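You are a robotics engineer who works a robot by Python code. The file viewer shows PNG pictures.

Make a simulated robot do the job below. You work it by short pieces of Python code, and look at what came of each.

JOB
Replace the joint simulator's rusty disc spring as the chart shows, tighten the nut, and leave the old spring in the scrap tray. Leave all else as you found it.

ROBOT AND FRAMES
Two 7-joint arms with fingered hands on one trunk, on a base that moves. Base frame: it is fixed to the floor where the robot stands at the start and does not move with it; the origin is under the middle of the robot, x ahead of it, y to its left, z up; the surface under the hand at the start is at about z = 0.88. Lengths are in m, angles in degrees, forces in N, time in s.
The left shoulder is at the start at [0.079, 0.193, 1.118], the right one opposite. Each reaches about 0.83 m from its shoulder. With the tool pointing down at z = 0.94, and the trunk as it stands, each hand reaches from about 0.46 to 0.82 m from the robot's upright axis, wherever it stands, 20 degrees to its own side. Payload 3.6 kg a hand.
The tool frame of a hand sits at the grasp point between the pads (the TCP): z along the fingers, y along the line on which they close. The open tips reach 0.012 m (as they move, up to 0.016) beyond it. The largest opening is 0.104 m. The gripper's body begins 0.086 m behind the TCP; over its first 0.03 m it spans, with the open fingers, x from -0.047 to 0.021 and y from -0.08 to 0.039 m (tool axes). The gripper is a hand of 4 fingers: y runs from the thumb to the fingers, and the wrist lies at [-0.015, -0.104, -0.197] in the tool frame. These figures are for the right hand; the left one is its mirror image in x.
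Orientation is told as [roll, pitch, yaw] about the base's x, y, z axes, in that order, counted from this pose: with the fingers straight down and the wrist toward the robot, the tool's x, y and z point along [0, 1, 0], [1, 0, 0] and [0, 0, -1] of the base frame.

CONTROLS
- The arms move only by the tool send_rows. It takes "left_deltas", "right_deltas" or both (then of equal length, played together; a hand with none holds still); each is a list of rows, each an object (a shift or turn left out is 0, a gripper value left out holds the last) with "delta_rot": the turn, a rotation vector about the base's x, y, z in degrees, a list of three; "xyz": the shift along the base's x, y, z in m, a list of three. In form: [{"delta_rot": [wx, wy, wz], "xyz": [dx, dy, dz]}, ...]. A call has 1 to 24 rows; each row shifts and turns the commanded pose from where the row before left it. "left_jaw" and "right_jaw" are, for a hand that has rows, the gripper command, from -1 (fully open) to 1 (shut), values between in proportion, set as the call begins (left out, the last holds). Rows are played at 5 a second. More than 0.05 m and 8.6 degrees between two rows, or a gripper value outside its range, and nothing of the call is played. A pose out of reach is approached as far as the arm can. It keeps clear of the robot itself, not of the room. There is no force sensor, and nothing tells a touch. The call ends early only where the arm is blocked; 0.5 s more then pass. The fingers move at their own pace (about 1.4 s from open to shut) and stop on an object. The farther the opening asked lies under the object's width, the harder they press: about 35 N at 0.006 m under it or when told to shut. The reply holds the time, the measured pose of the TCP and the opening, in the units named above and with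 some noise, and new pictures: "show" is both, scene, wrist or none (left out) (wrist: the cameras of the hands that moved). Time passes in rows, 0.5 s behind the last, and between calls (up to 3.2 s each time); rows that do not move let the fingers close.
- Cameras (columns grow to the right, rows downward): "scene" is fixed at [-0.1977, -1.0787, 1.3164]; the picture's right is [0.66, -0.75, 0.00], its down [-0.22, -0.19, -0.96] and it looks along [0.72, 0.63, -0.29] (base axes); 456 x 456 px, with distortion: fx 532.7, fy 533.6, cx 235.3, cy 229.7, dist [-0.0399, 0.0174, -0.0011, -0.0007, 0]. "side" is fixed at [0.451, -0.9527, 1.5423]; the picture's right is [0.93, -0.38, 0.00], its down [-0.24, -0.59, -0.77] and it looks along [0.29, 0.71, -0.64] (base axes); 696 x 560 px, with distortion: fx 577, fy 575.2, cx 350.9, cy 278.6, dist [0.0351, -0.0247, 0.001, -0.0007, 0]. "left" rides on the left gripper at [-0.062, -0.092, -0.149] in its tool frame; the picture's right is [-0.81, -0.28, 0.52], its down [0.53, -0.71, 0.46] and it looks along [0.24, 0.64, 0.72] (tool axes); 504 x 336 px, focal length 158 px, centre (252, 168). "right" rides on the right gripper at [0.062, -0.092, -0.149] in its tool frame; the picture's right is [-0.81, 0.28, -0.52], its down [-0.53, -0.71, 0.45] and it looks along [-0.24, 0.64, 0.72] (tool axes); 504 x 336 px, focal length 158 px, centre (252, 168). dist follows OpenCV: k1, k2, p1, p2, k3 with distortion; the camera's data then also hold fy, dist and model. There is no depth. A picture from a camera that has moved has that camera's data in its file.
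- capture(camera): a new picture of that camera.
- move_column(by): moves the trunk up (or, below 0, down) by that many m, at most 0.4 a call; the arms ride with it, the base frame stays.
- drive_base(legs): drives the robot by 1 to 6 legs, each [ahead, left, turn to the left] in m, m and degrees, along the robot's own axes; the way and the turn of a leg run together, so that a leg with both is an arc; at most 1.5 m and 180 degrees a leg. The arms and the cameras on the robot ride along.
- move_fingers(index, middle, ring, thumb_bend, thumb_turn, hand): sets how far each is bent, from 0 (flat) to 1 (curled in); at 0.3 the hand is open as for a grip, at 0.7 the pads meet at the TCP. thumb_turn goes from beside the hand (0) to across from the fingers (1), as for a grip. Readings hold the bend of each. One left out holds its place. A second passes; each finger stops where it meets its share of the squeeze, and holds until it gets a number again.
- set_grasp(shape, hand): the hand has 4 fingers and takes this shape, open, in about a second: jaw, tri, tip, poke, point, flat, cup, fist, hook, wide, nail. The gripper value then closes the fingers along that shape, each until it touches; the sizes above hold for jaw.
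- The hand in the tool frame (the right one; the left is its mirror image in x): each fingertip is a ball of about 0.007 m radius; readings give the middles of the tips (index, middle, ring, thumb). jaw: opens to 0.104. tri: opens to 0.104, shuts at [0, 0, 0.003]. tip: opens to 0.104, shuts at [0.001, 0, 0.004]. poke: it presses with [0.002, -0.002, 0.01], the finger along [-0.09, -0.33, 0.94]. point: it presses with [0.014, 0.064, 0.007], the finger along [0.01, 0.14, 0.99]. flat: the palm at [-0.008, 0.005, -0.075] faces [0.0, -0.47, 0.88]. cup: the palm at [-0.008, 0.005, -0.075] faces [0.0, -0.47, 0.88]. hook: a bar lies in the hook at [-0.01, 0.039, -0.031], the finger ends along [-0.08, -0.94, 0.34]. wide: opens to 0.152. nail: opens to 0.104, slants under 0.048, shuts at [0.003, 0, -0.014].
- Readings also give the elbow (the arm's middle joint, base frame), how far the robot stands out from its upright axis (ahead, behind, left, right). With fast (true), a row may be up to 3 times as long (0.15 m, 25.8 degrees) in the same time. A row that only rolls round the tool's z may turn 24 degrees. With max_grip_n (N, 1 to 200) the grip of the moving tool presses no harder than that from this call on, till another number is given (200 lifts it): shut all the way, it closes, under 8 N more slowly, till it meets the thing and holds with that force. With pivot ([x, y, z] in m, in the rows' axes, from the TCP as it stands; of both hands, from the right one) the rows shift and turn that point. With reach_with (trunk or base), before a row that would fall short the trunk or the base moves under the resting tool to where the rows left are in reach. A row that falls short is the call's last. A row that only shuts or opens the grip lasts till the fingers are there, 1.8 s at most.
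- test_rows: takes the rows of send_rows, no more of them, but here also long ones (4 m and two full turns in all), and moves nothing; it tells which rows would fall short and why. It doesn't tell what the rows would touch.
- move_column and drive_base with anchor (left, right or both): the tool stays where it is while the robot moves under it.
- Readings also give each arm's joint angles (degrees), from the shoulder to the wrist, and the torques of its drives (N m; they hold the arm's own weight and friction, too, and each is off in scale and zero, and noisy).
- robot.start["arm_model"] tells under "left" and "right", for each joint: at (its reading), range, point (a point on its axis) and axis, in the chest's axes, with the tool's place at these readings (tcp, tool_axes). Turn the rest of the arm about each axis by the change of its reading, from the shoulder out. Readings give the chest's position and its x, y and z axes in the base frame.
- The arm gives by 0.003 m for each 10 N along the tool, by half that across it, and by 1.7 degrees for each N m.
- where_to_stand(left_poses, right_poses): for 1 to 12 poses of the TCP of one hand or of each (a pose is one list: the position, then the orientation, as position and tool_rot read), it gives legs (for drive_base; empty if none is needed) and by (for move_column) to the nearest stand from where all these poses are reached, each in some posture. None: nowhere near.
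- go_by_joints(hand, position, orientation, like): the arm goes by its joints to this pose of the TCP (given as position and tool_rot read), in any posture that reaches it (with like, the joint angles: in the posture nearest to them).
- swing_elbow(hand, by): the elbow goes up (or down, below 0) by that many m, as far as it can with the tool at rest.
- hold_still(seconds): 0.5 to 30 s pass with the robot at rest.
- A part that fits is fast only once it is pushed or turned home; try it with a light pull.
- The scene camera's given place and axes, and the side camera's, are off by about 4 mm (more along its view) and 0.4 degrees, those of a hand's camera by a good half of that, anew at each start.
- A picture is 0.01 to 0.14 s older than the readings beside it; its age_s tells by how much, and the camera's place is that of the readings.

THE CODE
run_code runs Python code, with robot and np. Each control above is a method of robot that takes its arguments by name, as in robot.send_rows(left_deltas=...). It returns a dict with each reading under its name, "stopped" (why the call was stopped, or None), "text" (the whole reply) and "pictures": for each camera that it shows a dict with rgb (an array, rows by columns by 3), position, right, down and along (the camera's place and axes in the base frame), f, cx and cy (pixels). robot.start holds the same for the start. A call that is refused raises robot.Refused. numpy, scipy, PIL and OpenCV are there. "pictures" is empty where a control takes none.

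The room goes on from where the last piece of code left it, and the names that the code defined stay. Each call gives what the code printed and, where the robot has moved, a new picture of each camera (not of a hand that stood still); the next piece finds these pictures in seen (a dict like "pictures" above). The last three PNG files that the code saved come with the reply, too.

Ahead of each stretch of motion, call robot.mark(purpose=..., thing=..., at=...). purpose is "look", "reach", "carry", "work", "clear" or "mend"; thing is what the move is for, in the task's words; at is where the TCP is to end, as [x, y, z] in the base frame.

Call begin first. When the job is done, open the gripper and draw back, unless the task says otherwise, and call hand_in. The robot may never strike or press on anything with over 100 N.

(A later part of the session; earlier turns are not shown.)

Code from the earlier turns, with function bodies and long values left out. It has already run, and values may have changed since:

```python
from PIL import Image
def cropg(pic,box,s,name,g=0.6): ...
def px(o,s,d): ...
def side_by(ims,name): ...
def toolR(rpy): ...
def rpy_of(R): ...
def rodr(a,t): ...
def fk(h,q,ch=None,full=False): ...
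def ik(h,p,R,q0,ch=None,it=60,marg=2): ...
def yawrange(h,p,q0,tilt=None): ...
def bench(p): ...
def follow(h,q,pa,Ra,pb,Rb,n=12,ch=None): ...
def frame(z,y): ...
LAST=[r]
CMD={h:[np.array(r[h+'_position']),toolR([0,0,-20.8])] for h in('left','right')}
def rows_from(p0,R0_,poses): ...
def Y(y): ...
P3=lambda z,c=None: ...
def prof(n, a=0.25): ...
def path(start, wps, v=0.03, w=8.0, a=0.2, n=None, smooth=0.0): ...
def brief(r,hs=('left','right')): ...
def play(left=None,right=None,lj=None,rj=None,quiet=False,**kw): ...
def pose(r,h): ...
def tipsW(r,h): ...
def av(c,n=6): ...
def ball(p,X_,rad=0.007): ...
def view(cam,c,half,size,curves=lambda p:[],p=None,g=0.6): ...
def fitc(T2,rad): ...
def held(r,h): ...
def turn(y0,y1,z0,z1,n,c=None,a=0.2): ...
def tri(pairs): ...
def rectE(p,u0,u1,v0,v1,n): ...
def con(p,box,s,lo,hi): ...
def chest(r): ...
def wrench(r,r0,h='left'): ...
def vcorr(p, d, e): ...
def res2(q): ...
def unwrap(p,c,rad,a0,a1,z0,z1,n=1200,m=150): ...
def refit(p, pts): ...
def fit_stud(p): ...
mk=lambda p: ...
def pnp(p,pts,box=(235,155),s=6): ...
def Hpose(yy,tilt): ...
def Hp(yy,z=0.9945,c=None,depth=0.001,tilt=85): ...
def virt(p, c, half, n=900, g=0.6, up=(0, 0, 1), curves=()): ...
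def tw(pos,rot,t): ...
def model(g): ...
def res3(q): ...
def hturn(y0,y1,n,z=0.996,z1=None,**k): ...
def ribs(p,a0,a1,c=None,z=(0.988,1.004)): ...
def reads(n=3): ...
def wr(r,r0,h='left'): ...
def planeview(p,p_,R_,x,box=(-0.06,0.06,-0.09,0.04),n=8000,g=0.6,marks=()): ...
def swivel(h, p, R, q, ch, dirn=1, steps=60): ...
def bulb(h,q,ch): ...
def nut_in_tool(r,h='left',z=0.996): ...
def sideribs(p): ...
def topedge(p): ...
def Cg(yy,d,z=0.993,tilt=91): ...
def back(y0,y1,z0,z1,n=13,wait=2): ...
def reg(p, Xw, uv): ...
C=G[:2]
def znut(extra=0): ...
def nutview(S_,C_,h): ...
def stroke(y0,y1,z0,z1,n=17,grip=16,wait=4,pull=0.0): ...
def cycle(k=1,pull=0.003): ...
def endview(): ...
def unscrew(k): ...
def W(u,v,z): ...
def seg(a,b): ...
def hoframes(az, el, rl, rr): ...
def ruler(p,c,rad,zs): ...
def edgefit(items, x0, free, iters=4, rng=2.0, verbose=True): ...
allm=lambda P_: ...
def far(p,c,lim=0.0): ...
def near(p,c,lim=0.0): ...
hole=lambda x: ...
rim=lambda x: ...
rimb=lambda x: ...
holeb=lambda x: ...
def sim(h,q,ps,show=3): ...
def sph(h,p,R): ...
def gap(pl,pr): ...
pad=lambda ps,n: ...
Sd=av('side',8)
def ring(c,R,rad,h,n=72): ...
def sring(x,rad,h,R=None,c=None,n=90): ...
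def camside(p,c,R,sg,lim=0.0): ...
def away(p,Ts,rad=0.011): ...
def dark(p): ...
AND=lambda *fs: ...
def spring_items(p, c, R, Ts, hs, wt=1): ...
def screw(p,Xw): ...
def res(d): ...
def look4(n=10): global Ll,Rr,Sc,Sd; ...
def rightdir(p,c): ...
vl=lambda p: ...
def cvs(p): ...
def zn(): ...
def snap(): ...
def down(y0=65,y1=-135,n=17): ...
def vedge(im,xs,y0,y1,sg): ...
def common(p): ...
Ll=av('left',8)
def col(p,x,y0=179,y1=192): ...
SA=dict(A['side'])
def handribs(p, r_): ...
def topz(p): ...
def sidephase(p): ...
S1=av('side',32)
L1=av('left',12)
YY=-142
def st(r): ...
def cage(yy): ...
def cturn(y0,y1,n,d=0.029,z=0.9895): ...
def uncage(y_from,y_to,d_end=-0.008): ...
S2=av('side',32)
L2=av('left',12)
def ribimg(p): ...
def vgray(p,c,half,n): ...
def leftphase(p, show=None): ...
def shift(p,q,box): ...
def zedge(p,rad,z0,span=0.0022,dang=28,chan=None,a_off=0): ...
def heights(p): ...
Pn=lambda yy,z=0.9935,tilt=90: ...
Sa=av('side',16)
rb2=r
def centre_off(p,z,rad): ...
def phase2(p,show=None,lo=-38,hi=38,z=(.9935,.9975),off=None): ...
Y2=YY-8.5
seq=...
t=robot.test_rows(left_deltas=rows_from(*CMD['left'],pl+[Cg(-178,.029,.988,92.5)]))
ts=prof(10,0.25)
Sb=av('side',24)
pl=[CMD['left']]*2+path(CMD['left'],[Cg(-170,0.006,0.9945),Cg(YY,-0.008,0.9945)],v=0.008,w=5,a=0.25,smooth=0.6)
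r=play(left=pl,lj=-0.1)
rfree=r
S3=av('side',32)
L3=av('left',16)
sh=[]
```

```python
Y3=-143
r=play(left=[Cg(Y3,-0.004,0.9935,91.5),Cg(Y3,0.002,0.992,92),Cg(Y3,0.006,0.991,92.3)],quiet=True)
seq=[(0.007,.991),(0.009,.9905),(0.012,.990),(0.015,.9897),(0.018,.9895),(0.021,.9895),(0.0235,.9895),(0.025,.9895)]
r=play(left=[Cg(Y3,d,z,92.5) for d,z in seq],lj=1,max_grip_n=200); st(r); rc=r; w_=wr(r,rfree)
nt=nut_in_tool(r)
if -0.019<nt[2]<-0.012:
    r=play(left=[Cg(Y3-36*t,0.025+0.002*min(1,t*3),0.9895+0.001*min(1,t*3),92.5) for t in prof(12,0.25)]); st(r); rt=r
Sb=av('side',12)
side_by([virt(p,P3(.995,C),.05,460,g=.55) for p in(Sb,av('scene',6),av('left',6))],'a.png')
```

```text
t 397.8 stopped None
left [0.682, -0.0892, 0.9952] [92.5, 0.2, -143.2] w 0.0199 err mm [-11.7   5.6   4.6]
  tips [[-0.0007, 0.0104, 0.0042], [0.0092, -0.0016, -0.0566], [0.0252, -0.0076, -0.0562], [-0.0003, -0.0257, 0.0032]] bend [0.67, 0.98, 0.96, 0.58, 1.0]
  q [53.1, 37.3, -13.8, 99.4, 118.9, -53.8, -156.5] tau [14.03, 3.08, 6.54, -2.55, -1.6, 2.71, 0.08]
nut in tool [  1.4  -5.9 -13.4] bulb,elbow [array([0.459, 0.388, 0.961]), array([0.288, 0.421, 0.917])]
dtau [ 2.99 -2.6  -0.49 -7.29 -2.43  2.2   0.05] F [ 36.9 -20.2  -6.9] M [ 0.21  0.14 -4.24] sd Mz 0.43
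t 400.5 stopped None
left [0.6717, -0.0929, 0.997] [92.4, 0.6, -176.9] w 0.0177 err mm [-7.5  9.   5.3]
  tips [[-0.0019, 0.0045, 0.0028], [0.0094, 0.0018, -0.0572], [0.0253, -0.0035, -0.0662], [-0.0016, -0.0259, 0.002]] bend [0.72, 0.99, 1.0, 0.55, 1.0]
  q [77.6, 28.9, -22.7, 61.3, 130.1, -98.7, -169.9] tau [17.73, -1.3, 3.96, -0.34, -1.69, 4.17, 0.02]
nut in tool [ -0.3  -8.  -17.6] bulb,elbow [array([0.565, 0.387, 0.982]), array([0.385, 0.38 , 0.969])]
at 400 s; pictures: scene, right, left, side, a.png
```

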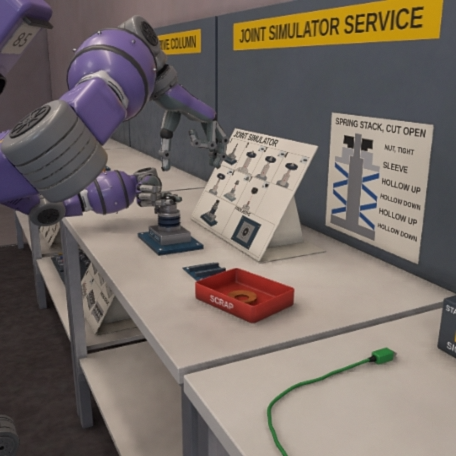

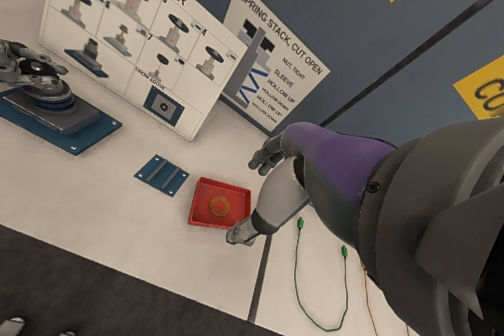

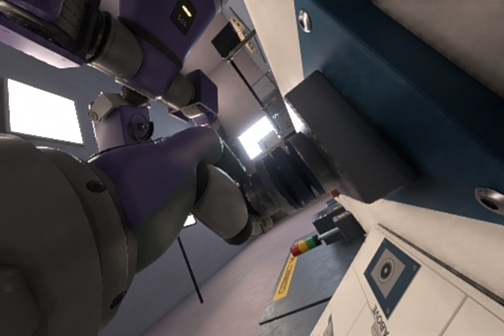

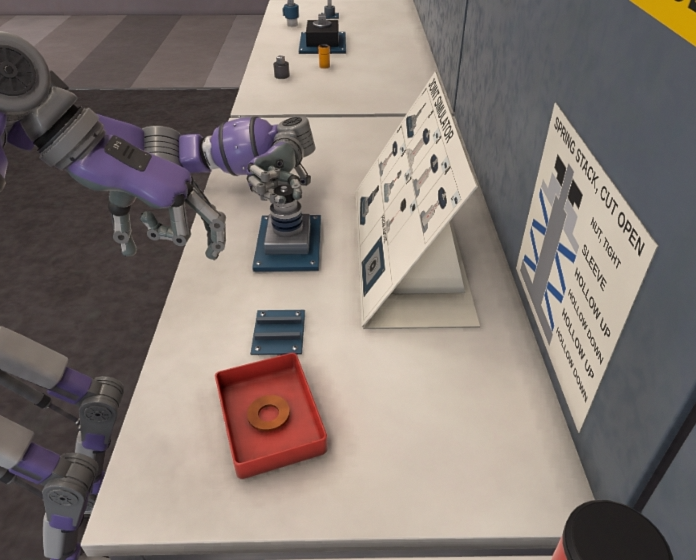

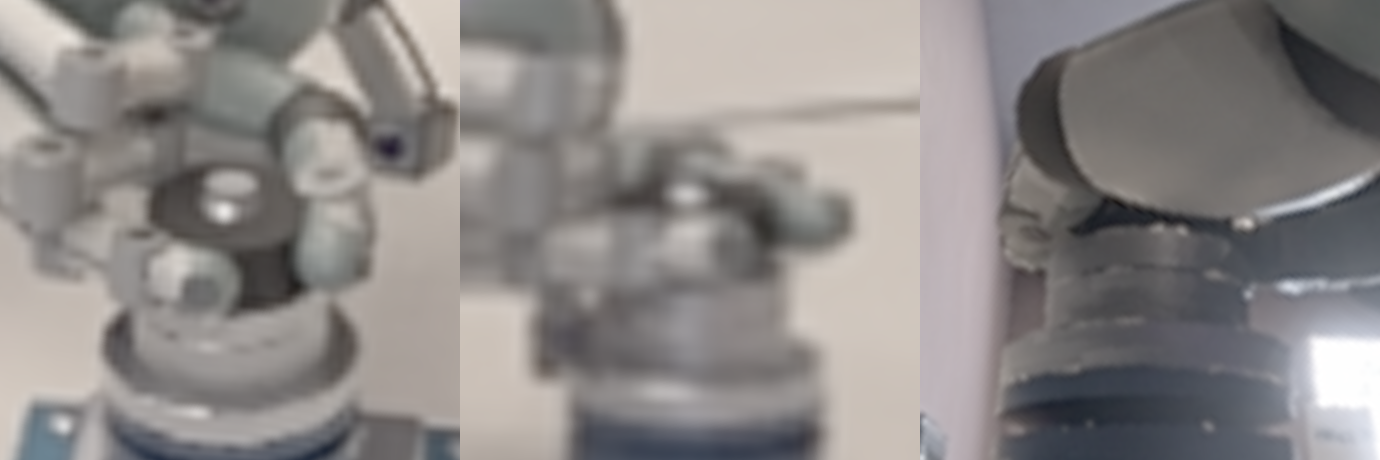

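```python
r=play(left=[Cg(-178.5,0.022,0.993,92.5),Cg(-177.5,0.018,0.9945,92.5)],quiet=True)
pl=[CMD['left']]*2+path(CMD['left'],[Cg(-170,0.006,0.9945),Cg(YY,-0.008,0.9945)],v=0.008,w=5,a=0.25,smooth=0.6)
r=play(left=pl,lj=-0.1); st(r); rfree=r
S4=av('side',32); L4=av('left',16); print([sidephase(p) for p in(S1,S2,S3,S4)],topedge(S3),topedge(S4))
for nm,p in [('S2',S2),('S3',S3),('S4',S4)]: print(nm,'nut',shift(SA,p,(273,183,281,191)),'stud',shift(SA,p,(281,186,288,193)))
for p in(L1,L2,L3,L4): print(np.array(leftphase(p)))
Image.fromarray(np.vstack([ribimg(p) for p in(S1,S2,S3,S4)]).astype(np.uint8)).save('a.png')
side_by([virt(p,P3(.99,C),.03,660,g=.45) for p in(L3,L4)],'b.png')
```

```text
t 404.9 stopped None
left [0.6714, -0.0707, 0.9964] [90.7, 0.0, -141.9] w 0.0572 err mm [-2.4 -2.1  2. ]
  tips [[0.0003, 0.0358, 0.0036], [0.0086, -0.0031, -0.0473], [0.0245, -0.0069, -0.0556], [-0.001, -0.0359, 0.0026]] bend [0.47, 0.93, 0.95, 0.49, 1.0]
  q [49.1, 42.3, -12.0, 104.7, 120.8, -51.1, -154.0] tau [10.67, 4.73, 7.05, 4.89, 0.84, 0.51, 0.08]
nut in tool [-0.5 -3.2  7.8] bulb,elbow [array([0.438, 0.405, 0.969]), array([0.267, 0.442, 0.924])]
[(0.007, 6.3), (0.0057, 3.6), (0.0084, 6.3), (0.0055, 3.7)] [186.3  185.99 185.61 185.03] [186.29 185.97 185.43 185.05]
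S2 nut [-0.009  0.105] stud [0.007 0.013]
S3 nut [-0.013  0.154] stud [-0.027  0.046]
S4 nut [0.04 0.05] stud [-0.023  0.044]
[100.1     37.      -0.81     0.0303  -5.3   ]
[97.8    37.     -0.81    0.0508 -5.9   ]
[97.7    37.2    -0.06    0.0487 -4.9   ]
[97.9   37.1   -0.62   0.048 -5.4  ]
at 405 s; pictures: scene, right, left, side, a.png, b.png
```

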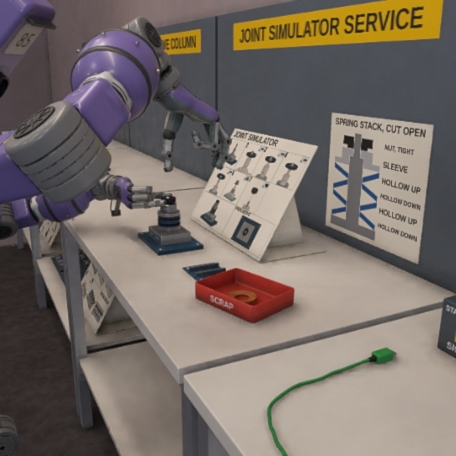

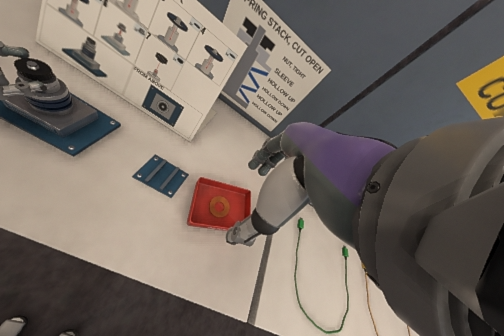

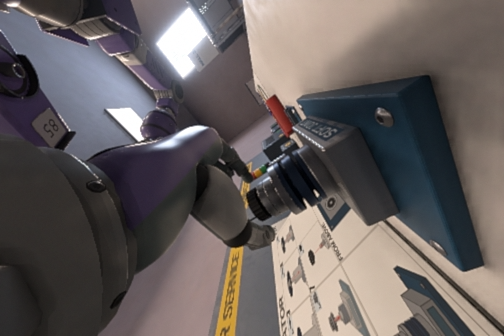

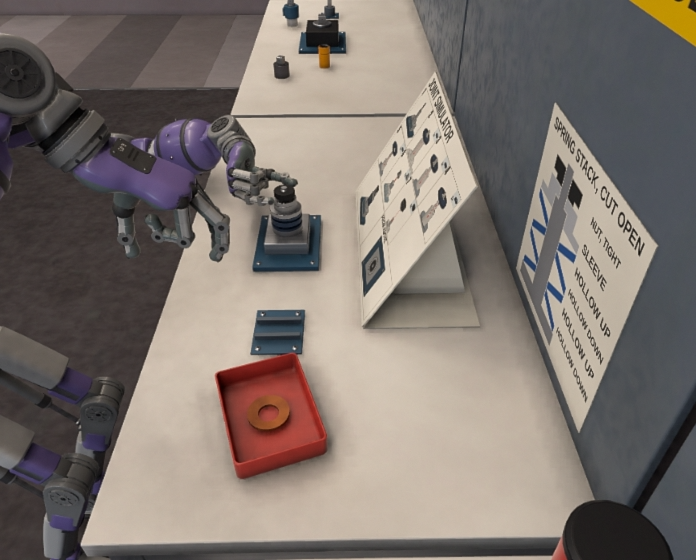

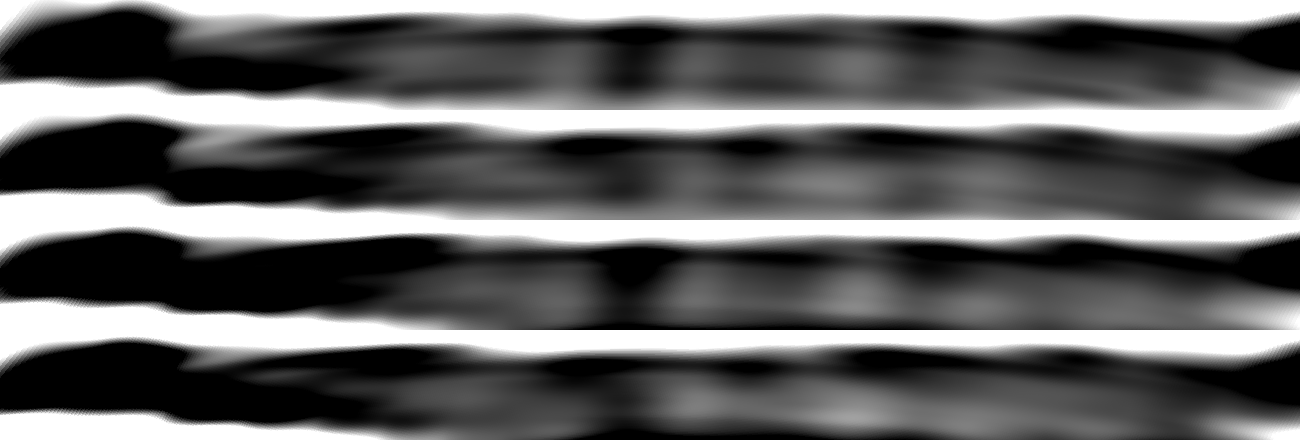

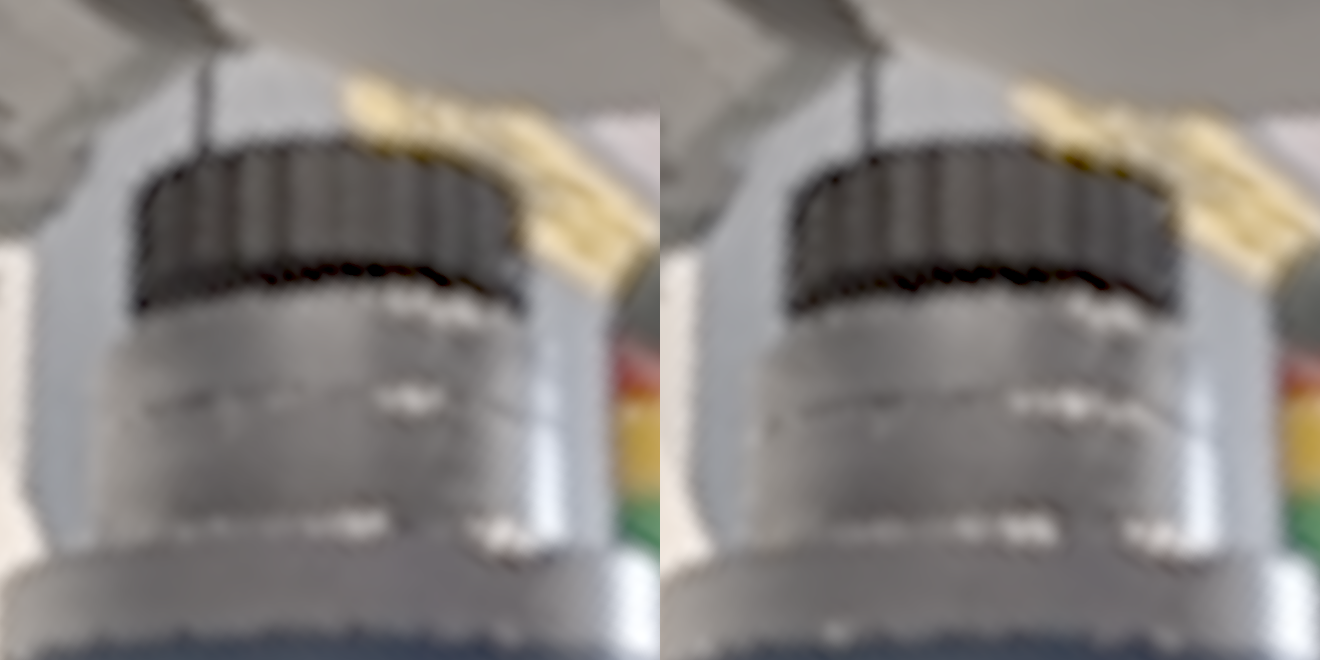

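```python
ch=chest(r); qL=np.array(r['left_joint angles'])
END=(W(0.57,0.29,1.11),Hpose(-140,50))
pl=path(CMD['left'],[Cg(YY,-0.045,1.012,86),END],v=0.016,w=5,a=0.3,smooth=0.8)
q1=sim('left',qL,pl,2); print(gap(pl,[CMD['right']]).min())
t=robot.test_rows(left_deltas=rows_from(*CMD['left'],pl)); print(len(pl),t['text'])
```

```text
l 0 [0.652 0.182 0.995] [  49.   42.  -12.  104.  121.  -51. -154.] 0.0 [array([0.44, 0.41, 0.97]), array([0.27, 0.44, 0.92])]
l 2 [0.643 0.187 1.001] [  48.   45.  -11.  107.  121.  -51. -151.] 0.0 [array([0.43, 0.41, 0.98]), array([0.26, 0.45, 0.93])]
l 4 [0.625 0.198 1.013] [  46.   50.   -9.  111.  122.  -50. -146.] 0.0 [array([0.42, 0.43, 1.  ]), array([0.25, 0.47, 0.95])]
l 6 [0.612 0.216 1.033] [  48.   58.   -8.  114.  123.  -51. -135.] 0.0 [array([0.41, 0.45, 1.04]), array([0.24, 0.5 , 0.98])]
l 8 [0.6   0.236 1.053] [  54.   65.   -9.  114.  125.  -55. -125.] 0.0 [array([0.41, 0.46, 1.09]), array([0.24, 0.52, 1.02])]
l 10 [0.589 0.256 1.074] [  62.   70.  -12.  113.  126.  -62. -116.] 0.0 [array([0.41, 0.48, 1.13]), array([0.25, 0.53, 1.05])]
l 12 [0.579 0.275 1.094] [  72.   71.  -16.  110.  126.  -71. -108.] 0.0 [array([0.41, 0.48, 1.16]), array([0.26, 0.53, 1.07])]
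l 14 [0.572 0.286 1.106] [  78.   71.  -18.  107.  126.  -77. -103.] 0.0 [array([0.41, 0.49, 1.18]), array([0.27, 0.53, 1.08])]
l 16 [0.57 0.29 1.11] [  81.   70.  -19.  106.  126.  -79. -101.] 0.0 [array([0.41, 0.49, 1.19]), array([0.27, 0.53, 1.09])]
0.341
17 every row is in reach
left fingertips at the last pose, as now bent (base frame): [[0.61, 0.036, 1.11], [0.618, 0.087, 1.15], [0.623, 0.087, 1.168], [0.664, 0.084, 1.11]]
at 405 s; pictures: scene, side
```

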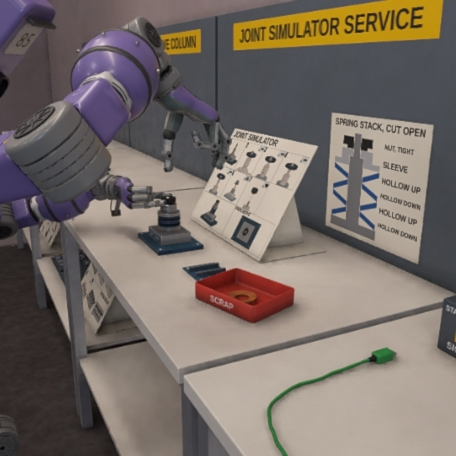

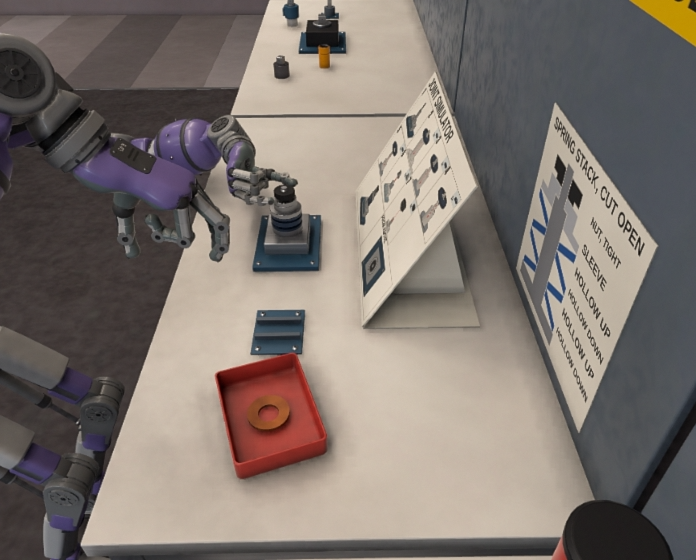

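```python
robot.mark(purpose='clear',thing='nut',at=[float(x) for x in END[0]])
r=play(left=pl,lj=-1); brief(r,['right'])
look4(12)
side_by([cropg(p,(190,150,500,500),2,None,.7) for p in(SA,Sd)],'a.png')
side_by([virt(Ll,P3(.965,C),.055,650,g=.5),virt(Sd,P3(.965,C),.055,650,g=.5)],'b.png')
for nm,b in [('simulator plate',(250,250,325,275)),('holder',(248,340,305,358)),('tray',(228,455,300,480)),('easel',(358,290,420,332))]: print(nm,shift(SA,Sd,b))
print(sidephase(Sd),topedge(Sd))
```

```text
t 408.6 stopped None
left [0.6359, 0.0612, 1.1132] [50.1, -0.3, -140.0] w 0.0974 err mm [-0.5 -1.9  3.2]
  tips [[0.0001, 0.0581, 0.0022], [0.0086, -0.0031, -0.0473], [0.0245, -0.0069, -0.0556], [-0.0001, -0.0583, 0.0021]] bend [0.3, 0.93, 0.95, 0.35, 0.97]
  q [80.0, 69.4, -17.7, 106.2, 125.1, -79.8, -100.2] tau [10.44, 5.59, 7.71, -0.8, 0.68, 0.53, -0.05]
t 408.6 stopped None
right [0.4646, -0.3926, 1.1507] [-0.1, 0.0, -20.7] w 0.0789 err mm [0.6 3.  0.7]
  tips [[0.0077, 0.0459, 0.0043], [-0.0077, 0.0458, 0.0044], [-0.0251, -0.0066, -0.0562], [0.0002, -0.0469, 0.0031]] bend [0.4, 0.4, 0.95, 0.4, 0.99]
  q [147.9, 64.5, -81.4, 115.0, -93.5, 91.8, -130.0] tau [9.09, -3.7, 6.42, -3.33, -0.34, -0.63, 0.21]
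simulator plate [-0.022  0.028]
holder [ 0.018 -0.118]
tray [-0.117  0.035]
easel [0.005 0.021]
(0.0048, 4.2) [186.32 185.99 185.43 184.99]
at 417 s; pictures: scene, left, side, a.png, b.png
```

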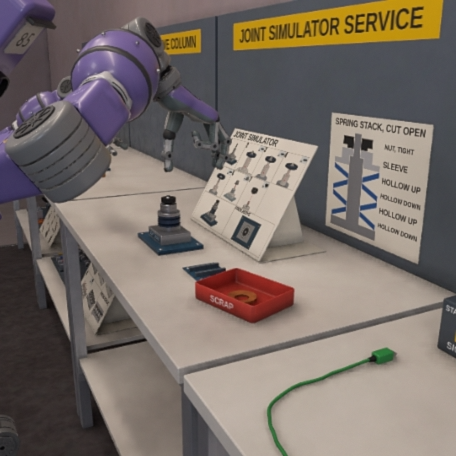

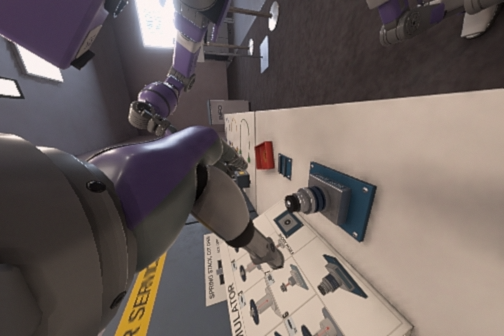

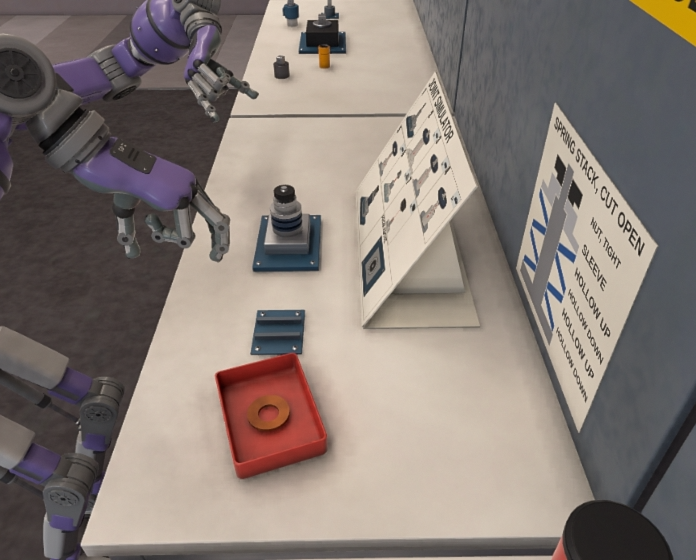

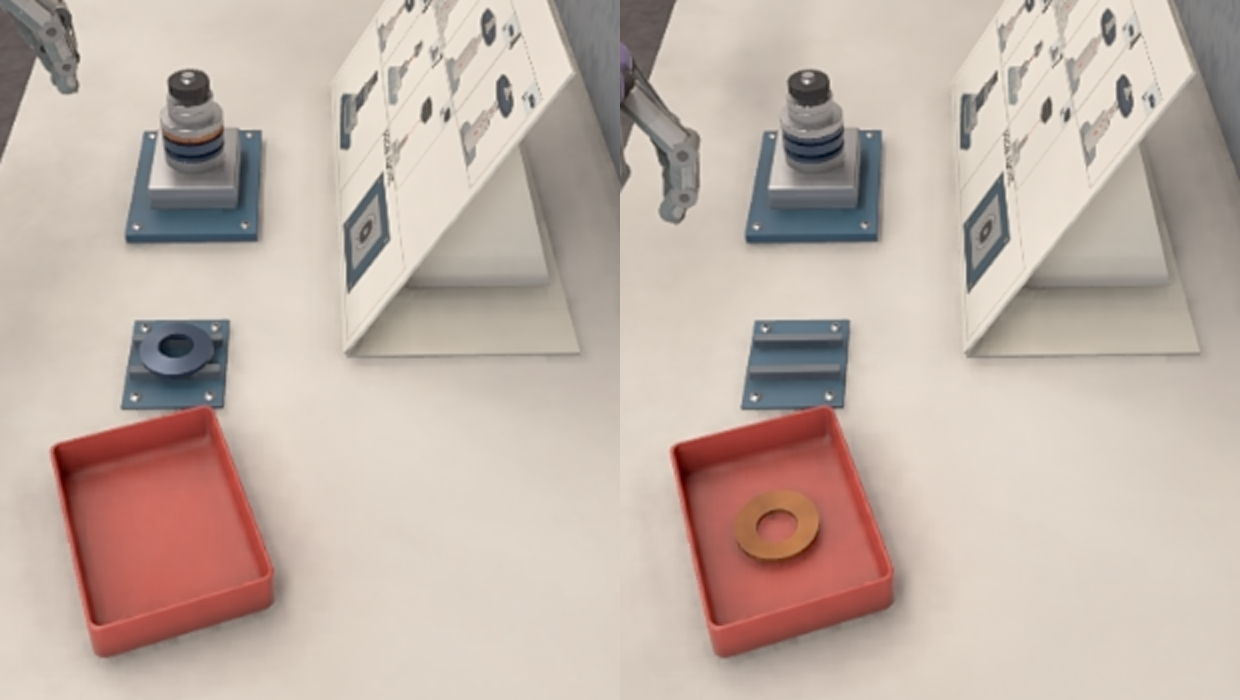

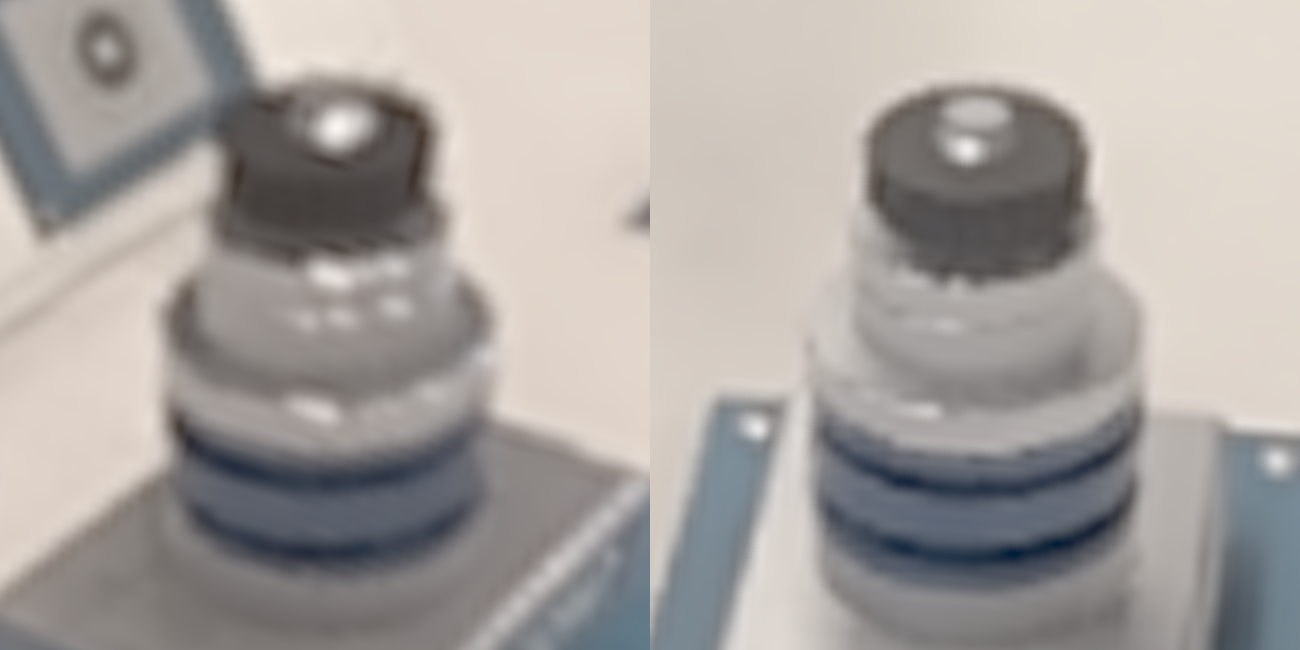

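Request:
hand_in()

```text
Handed in.
```

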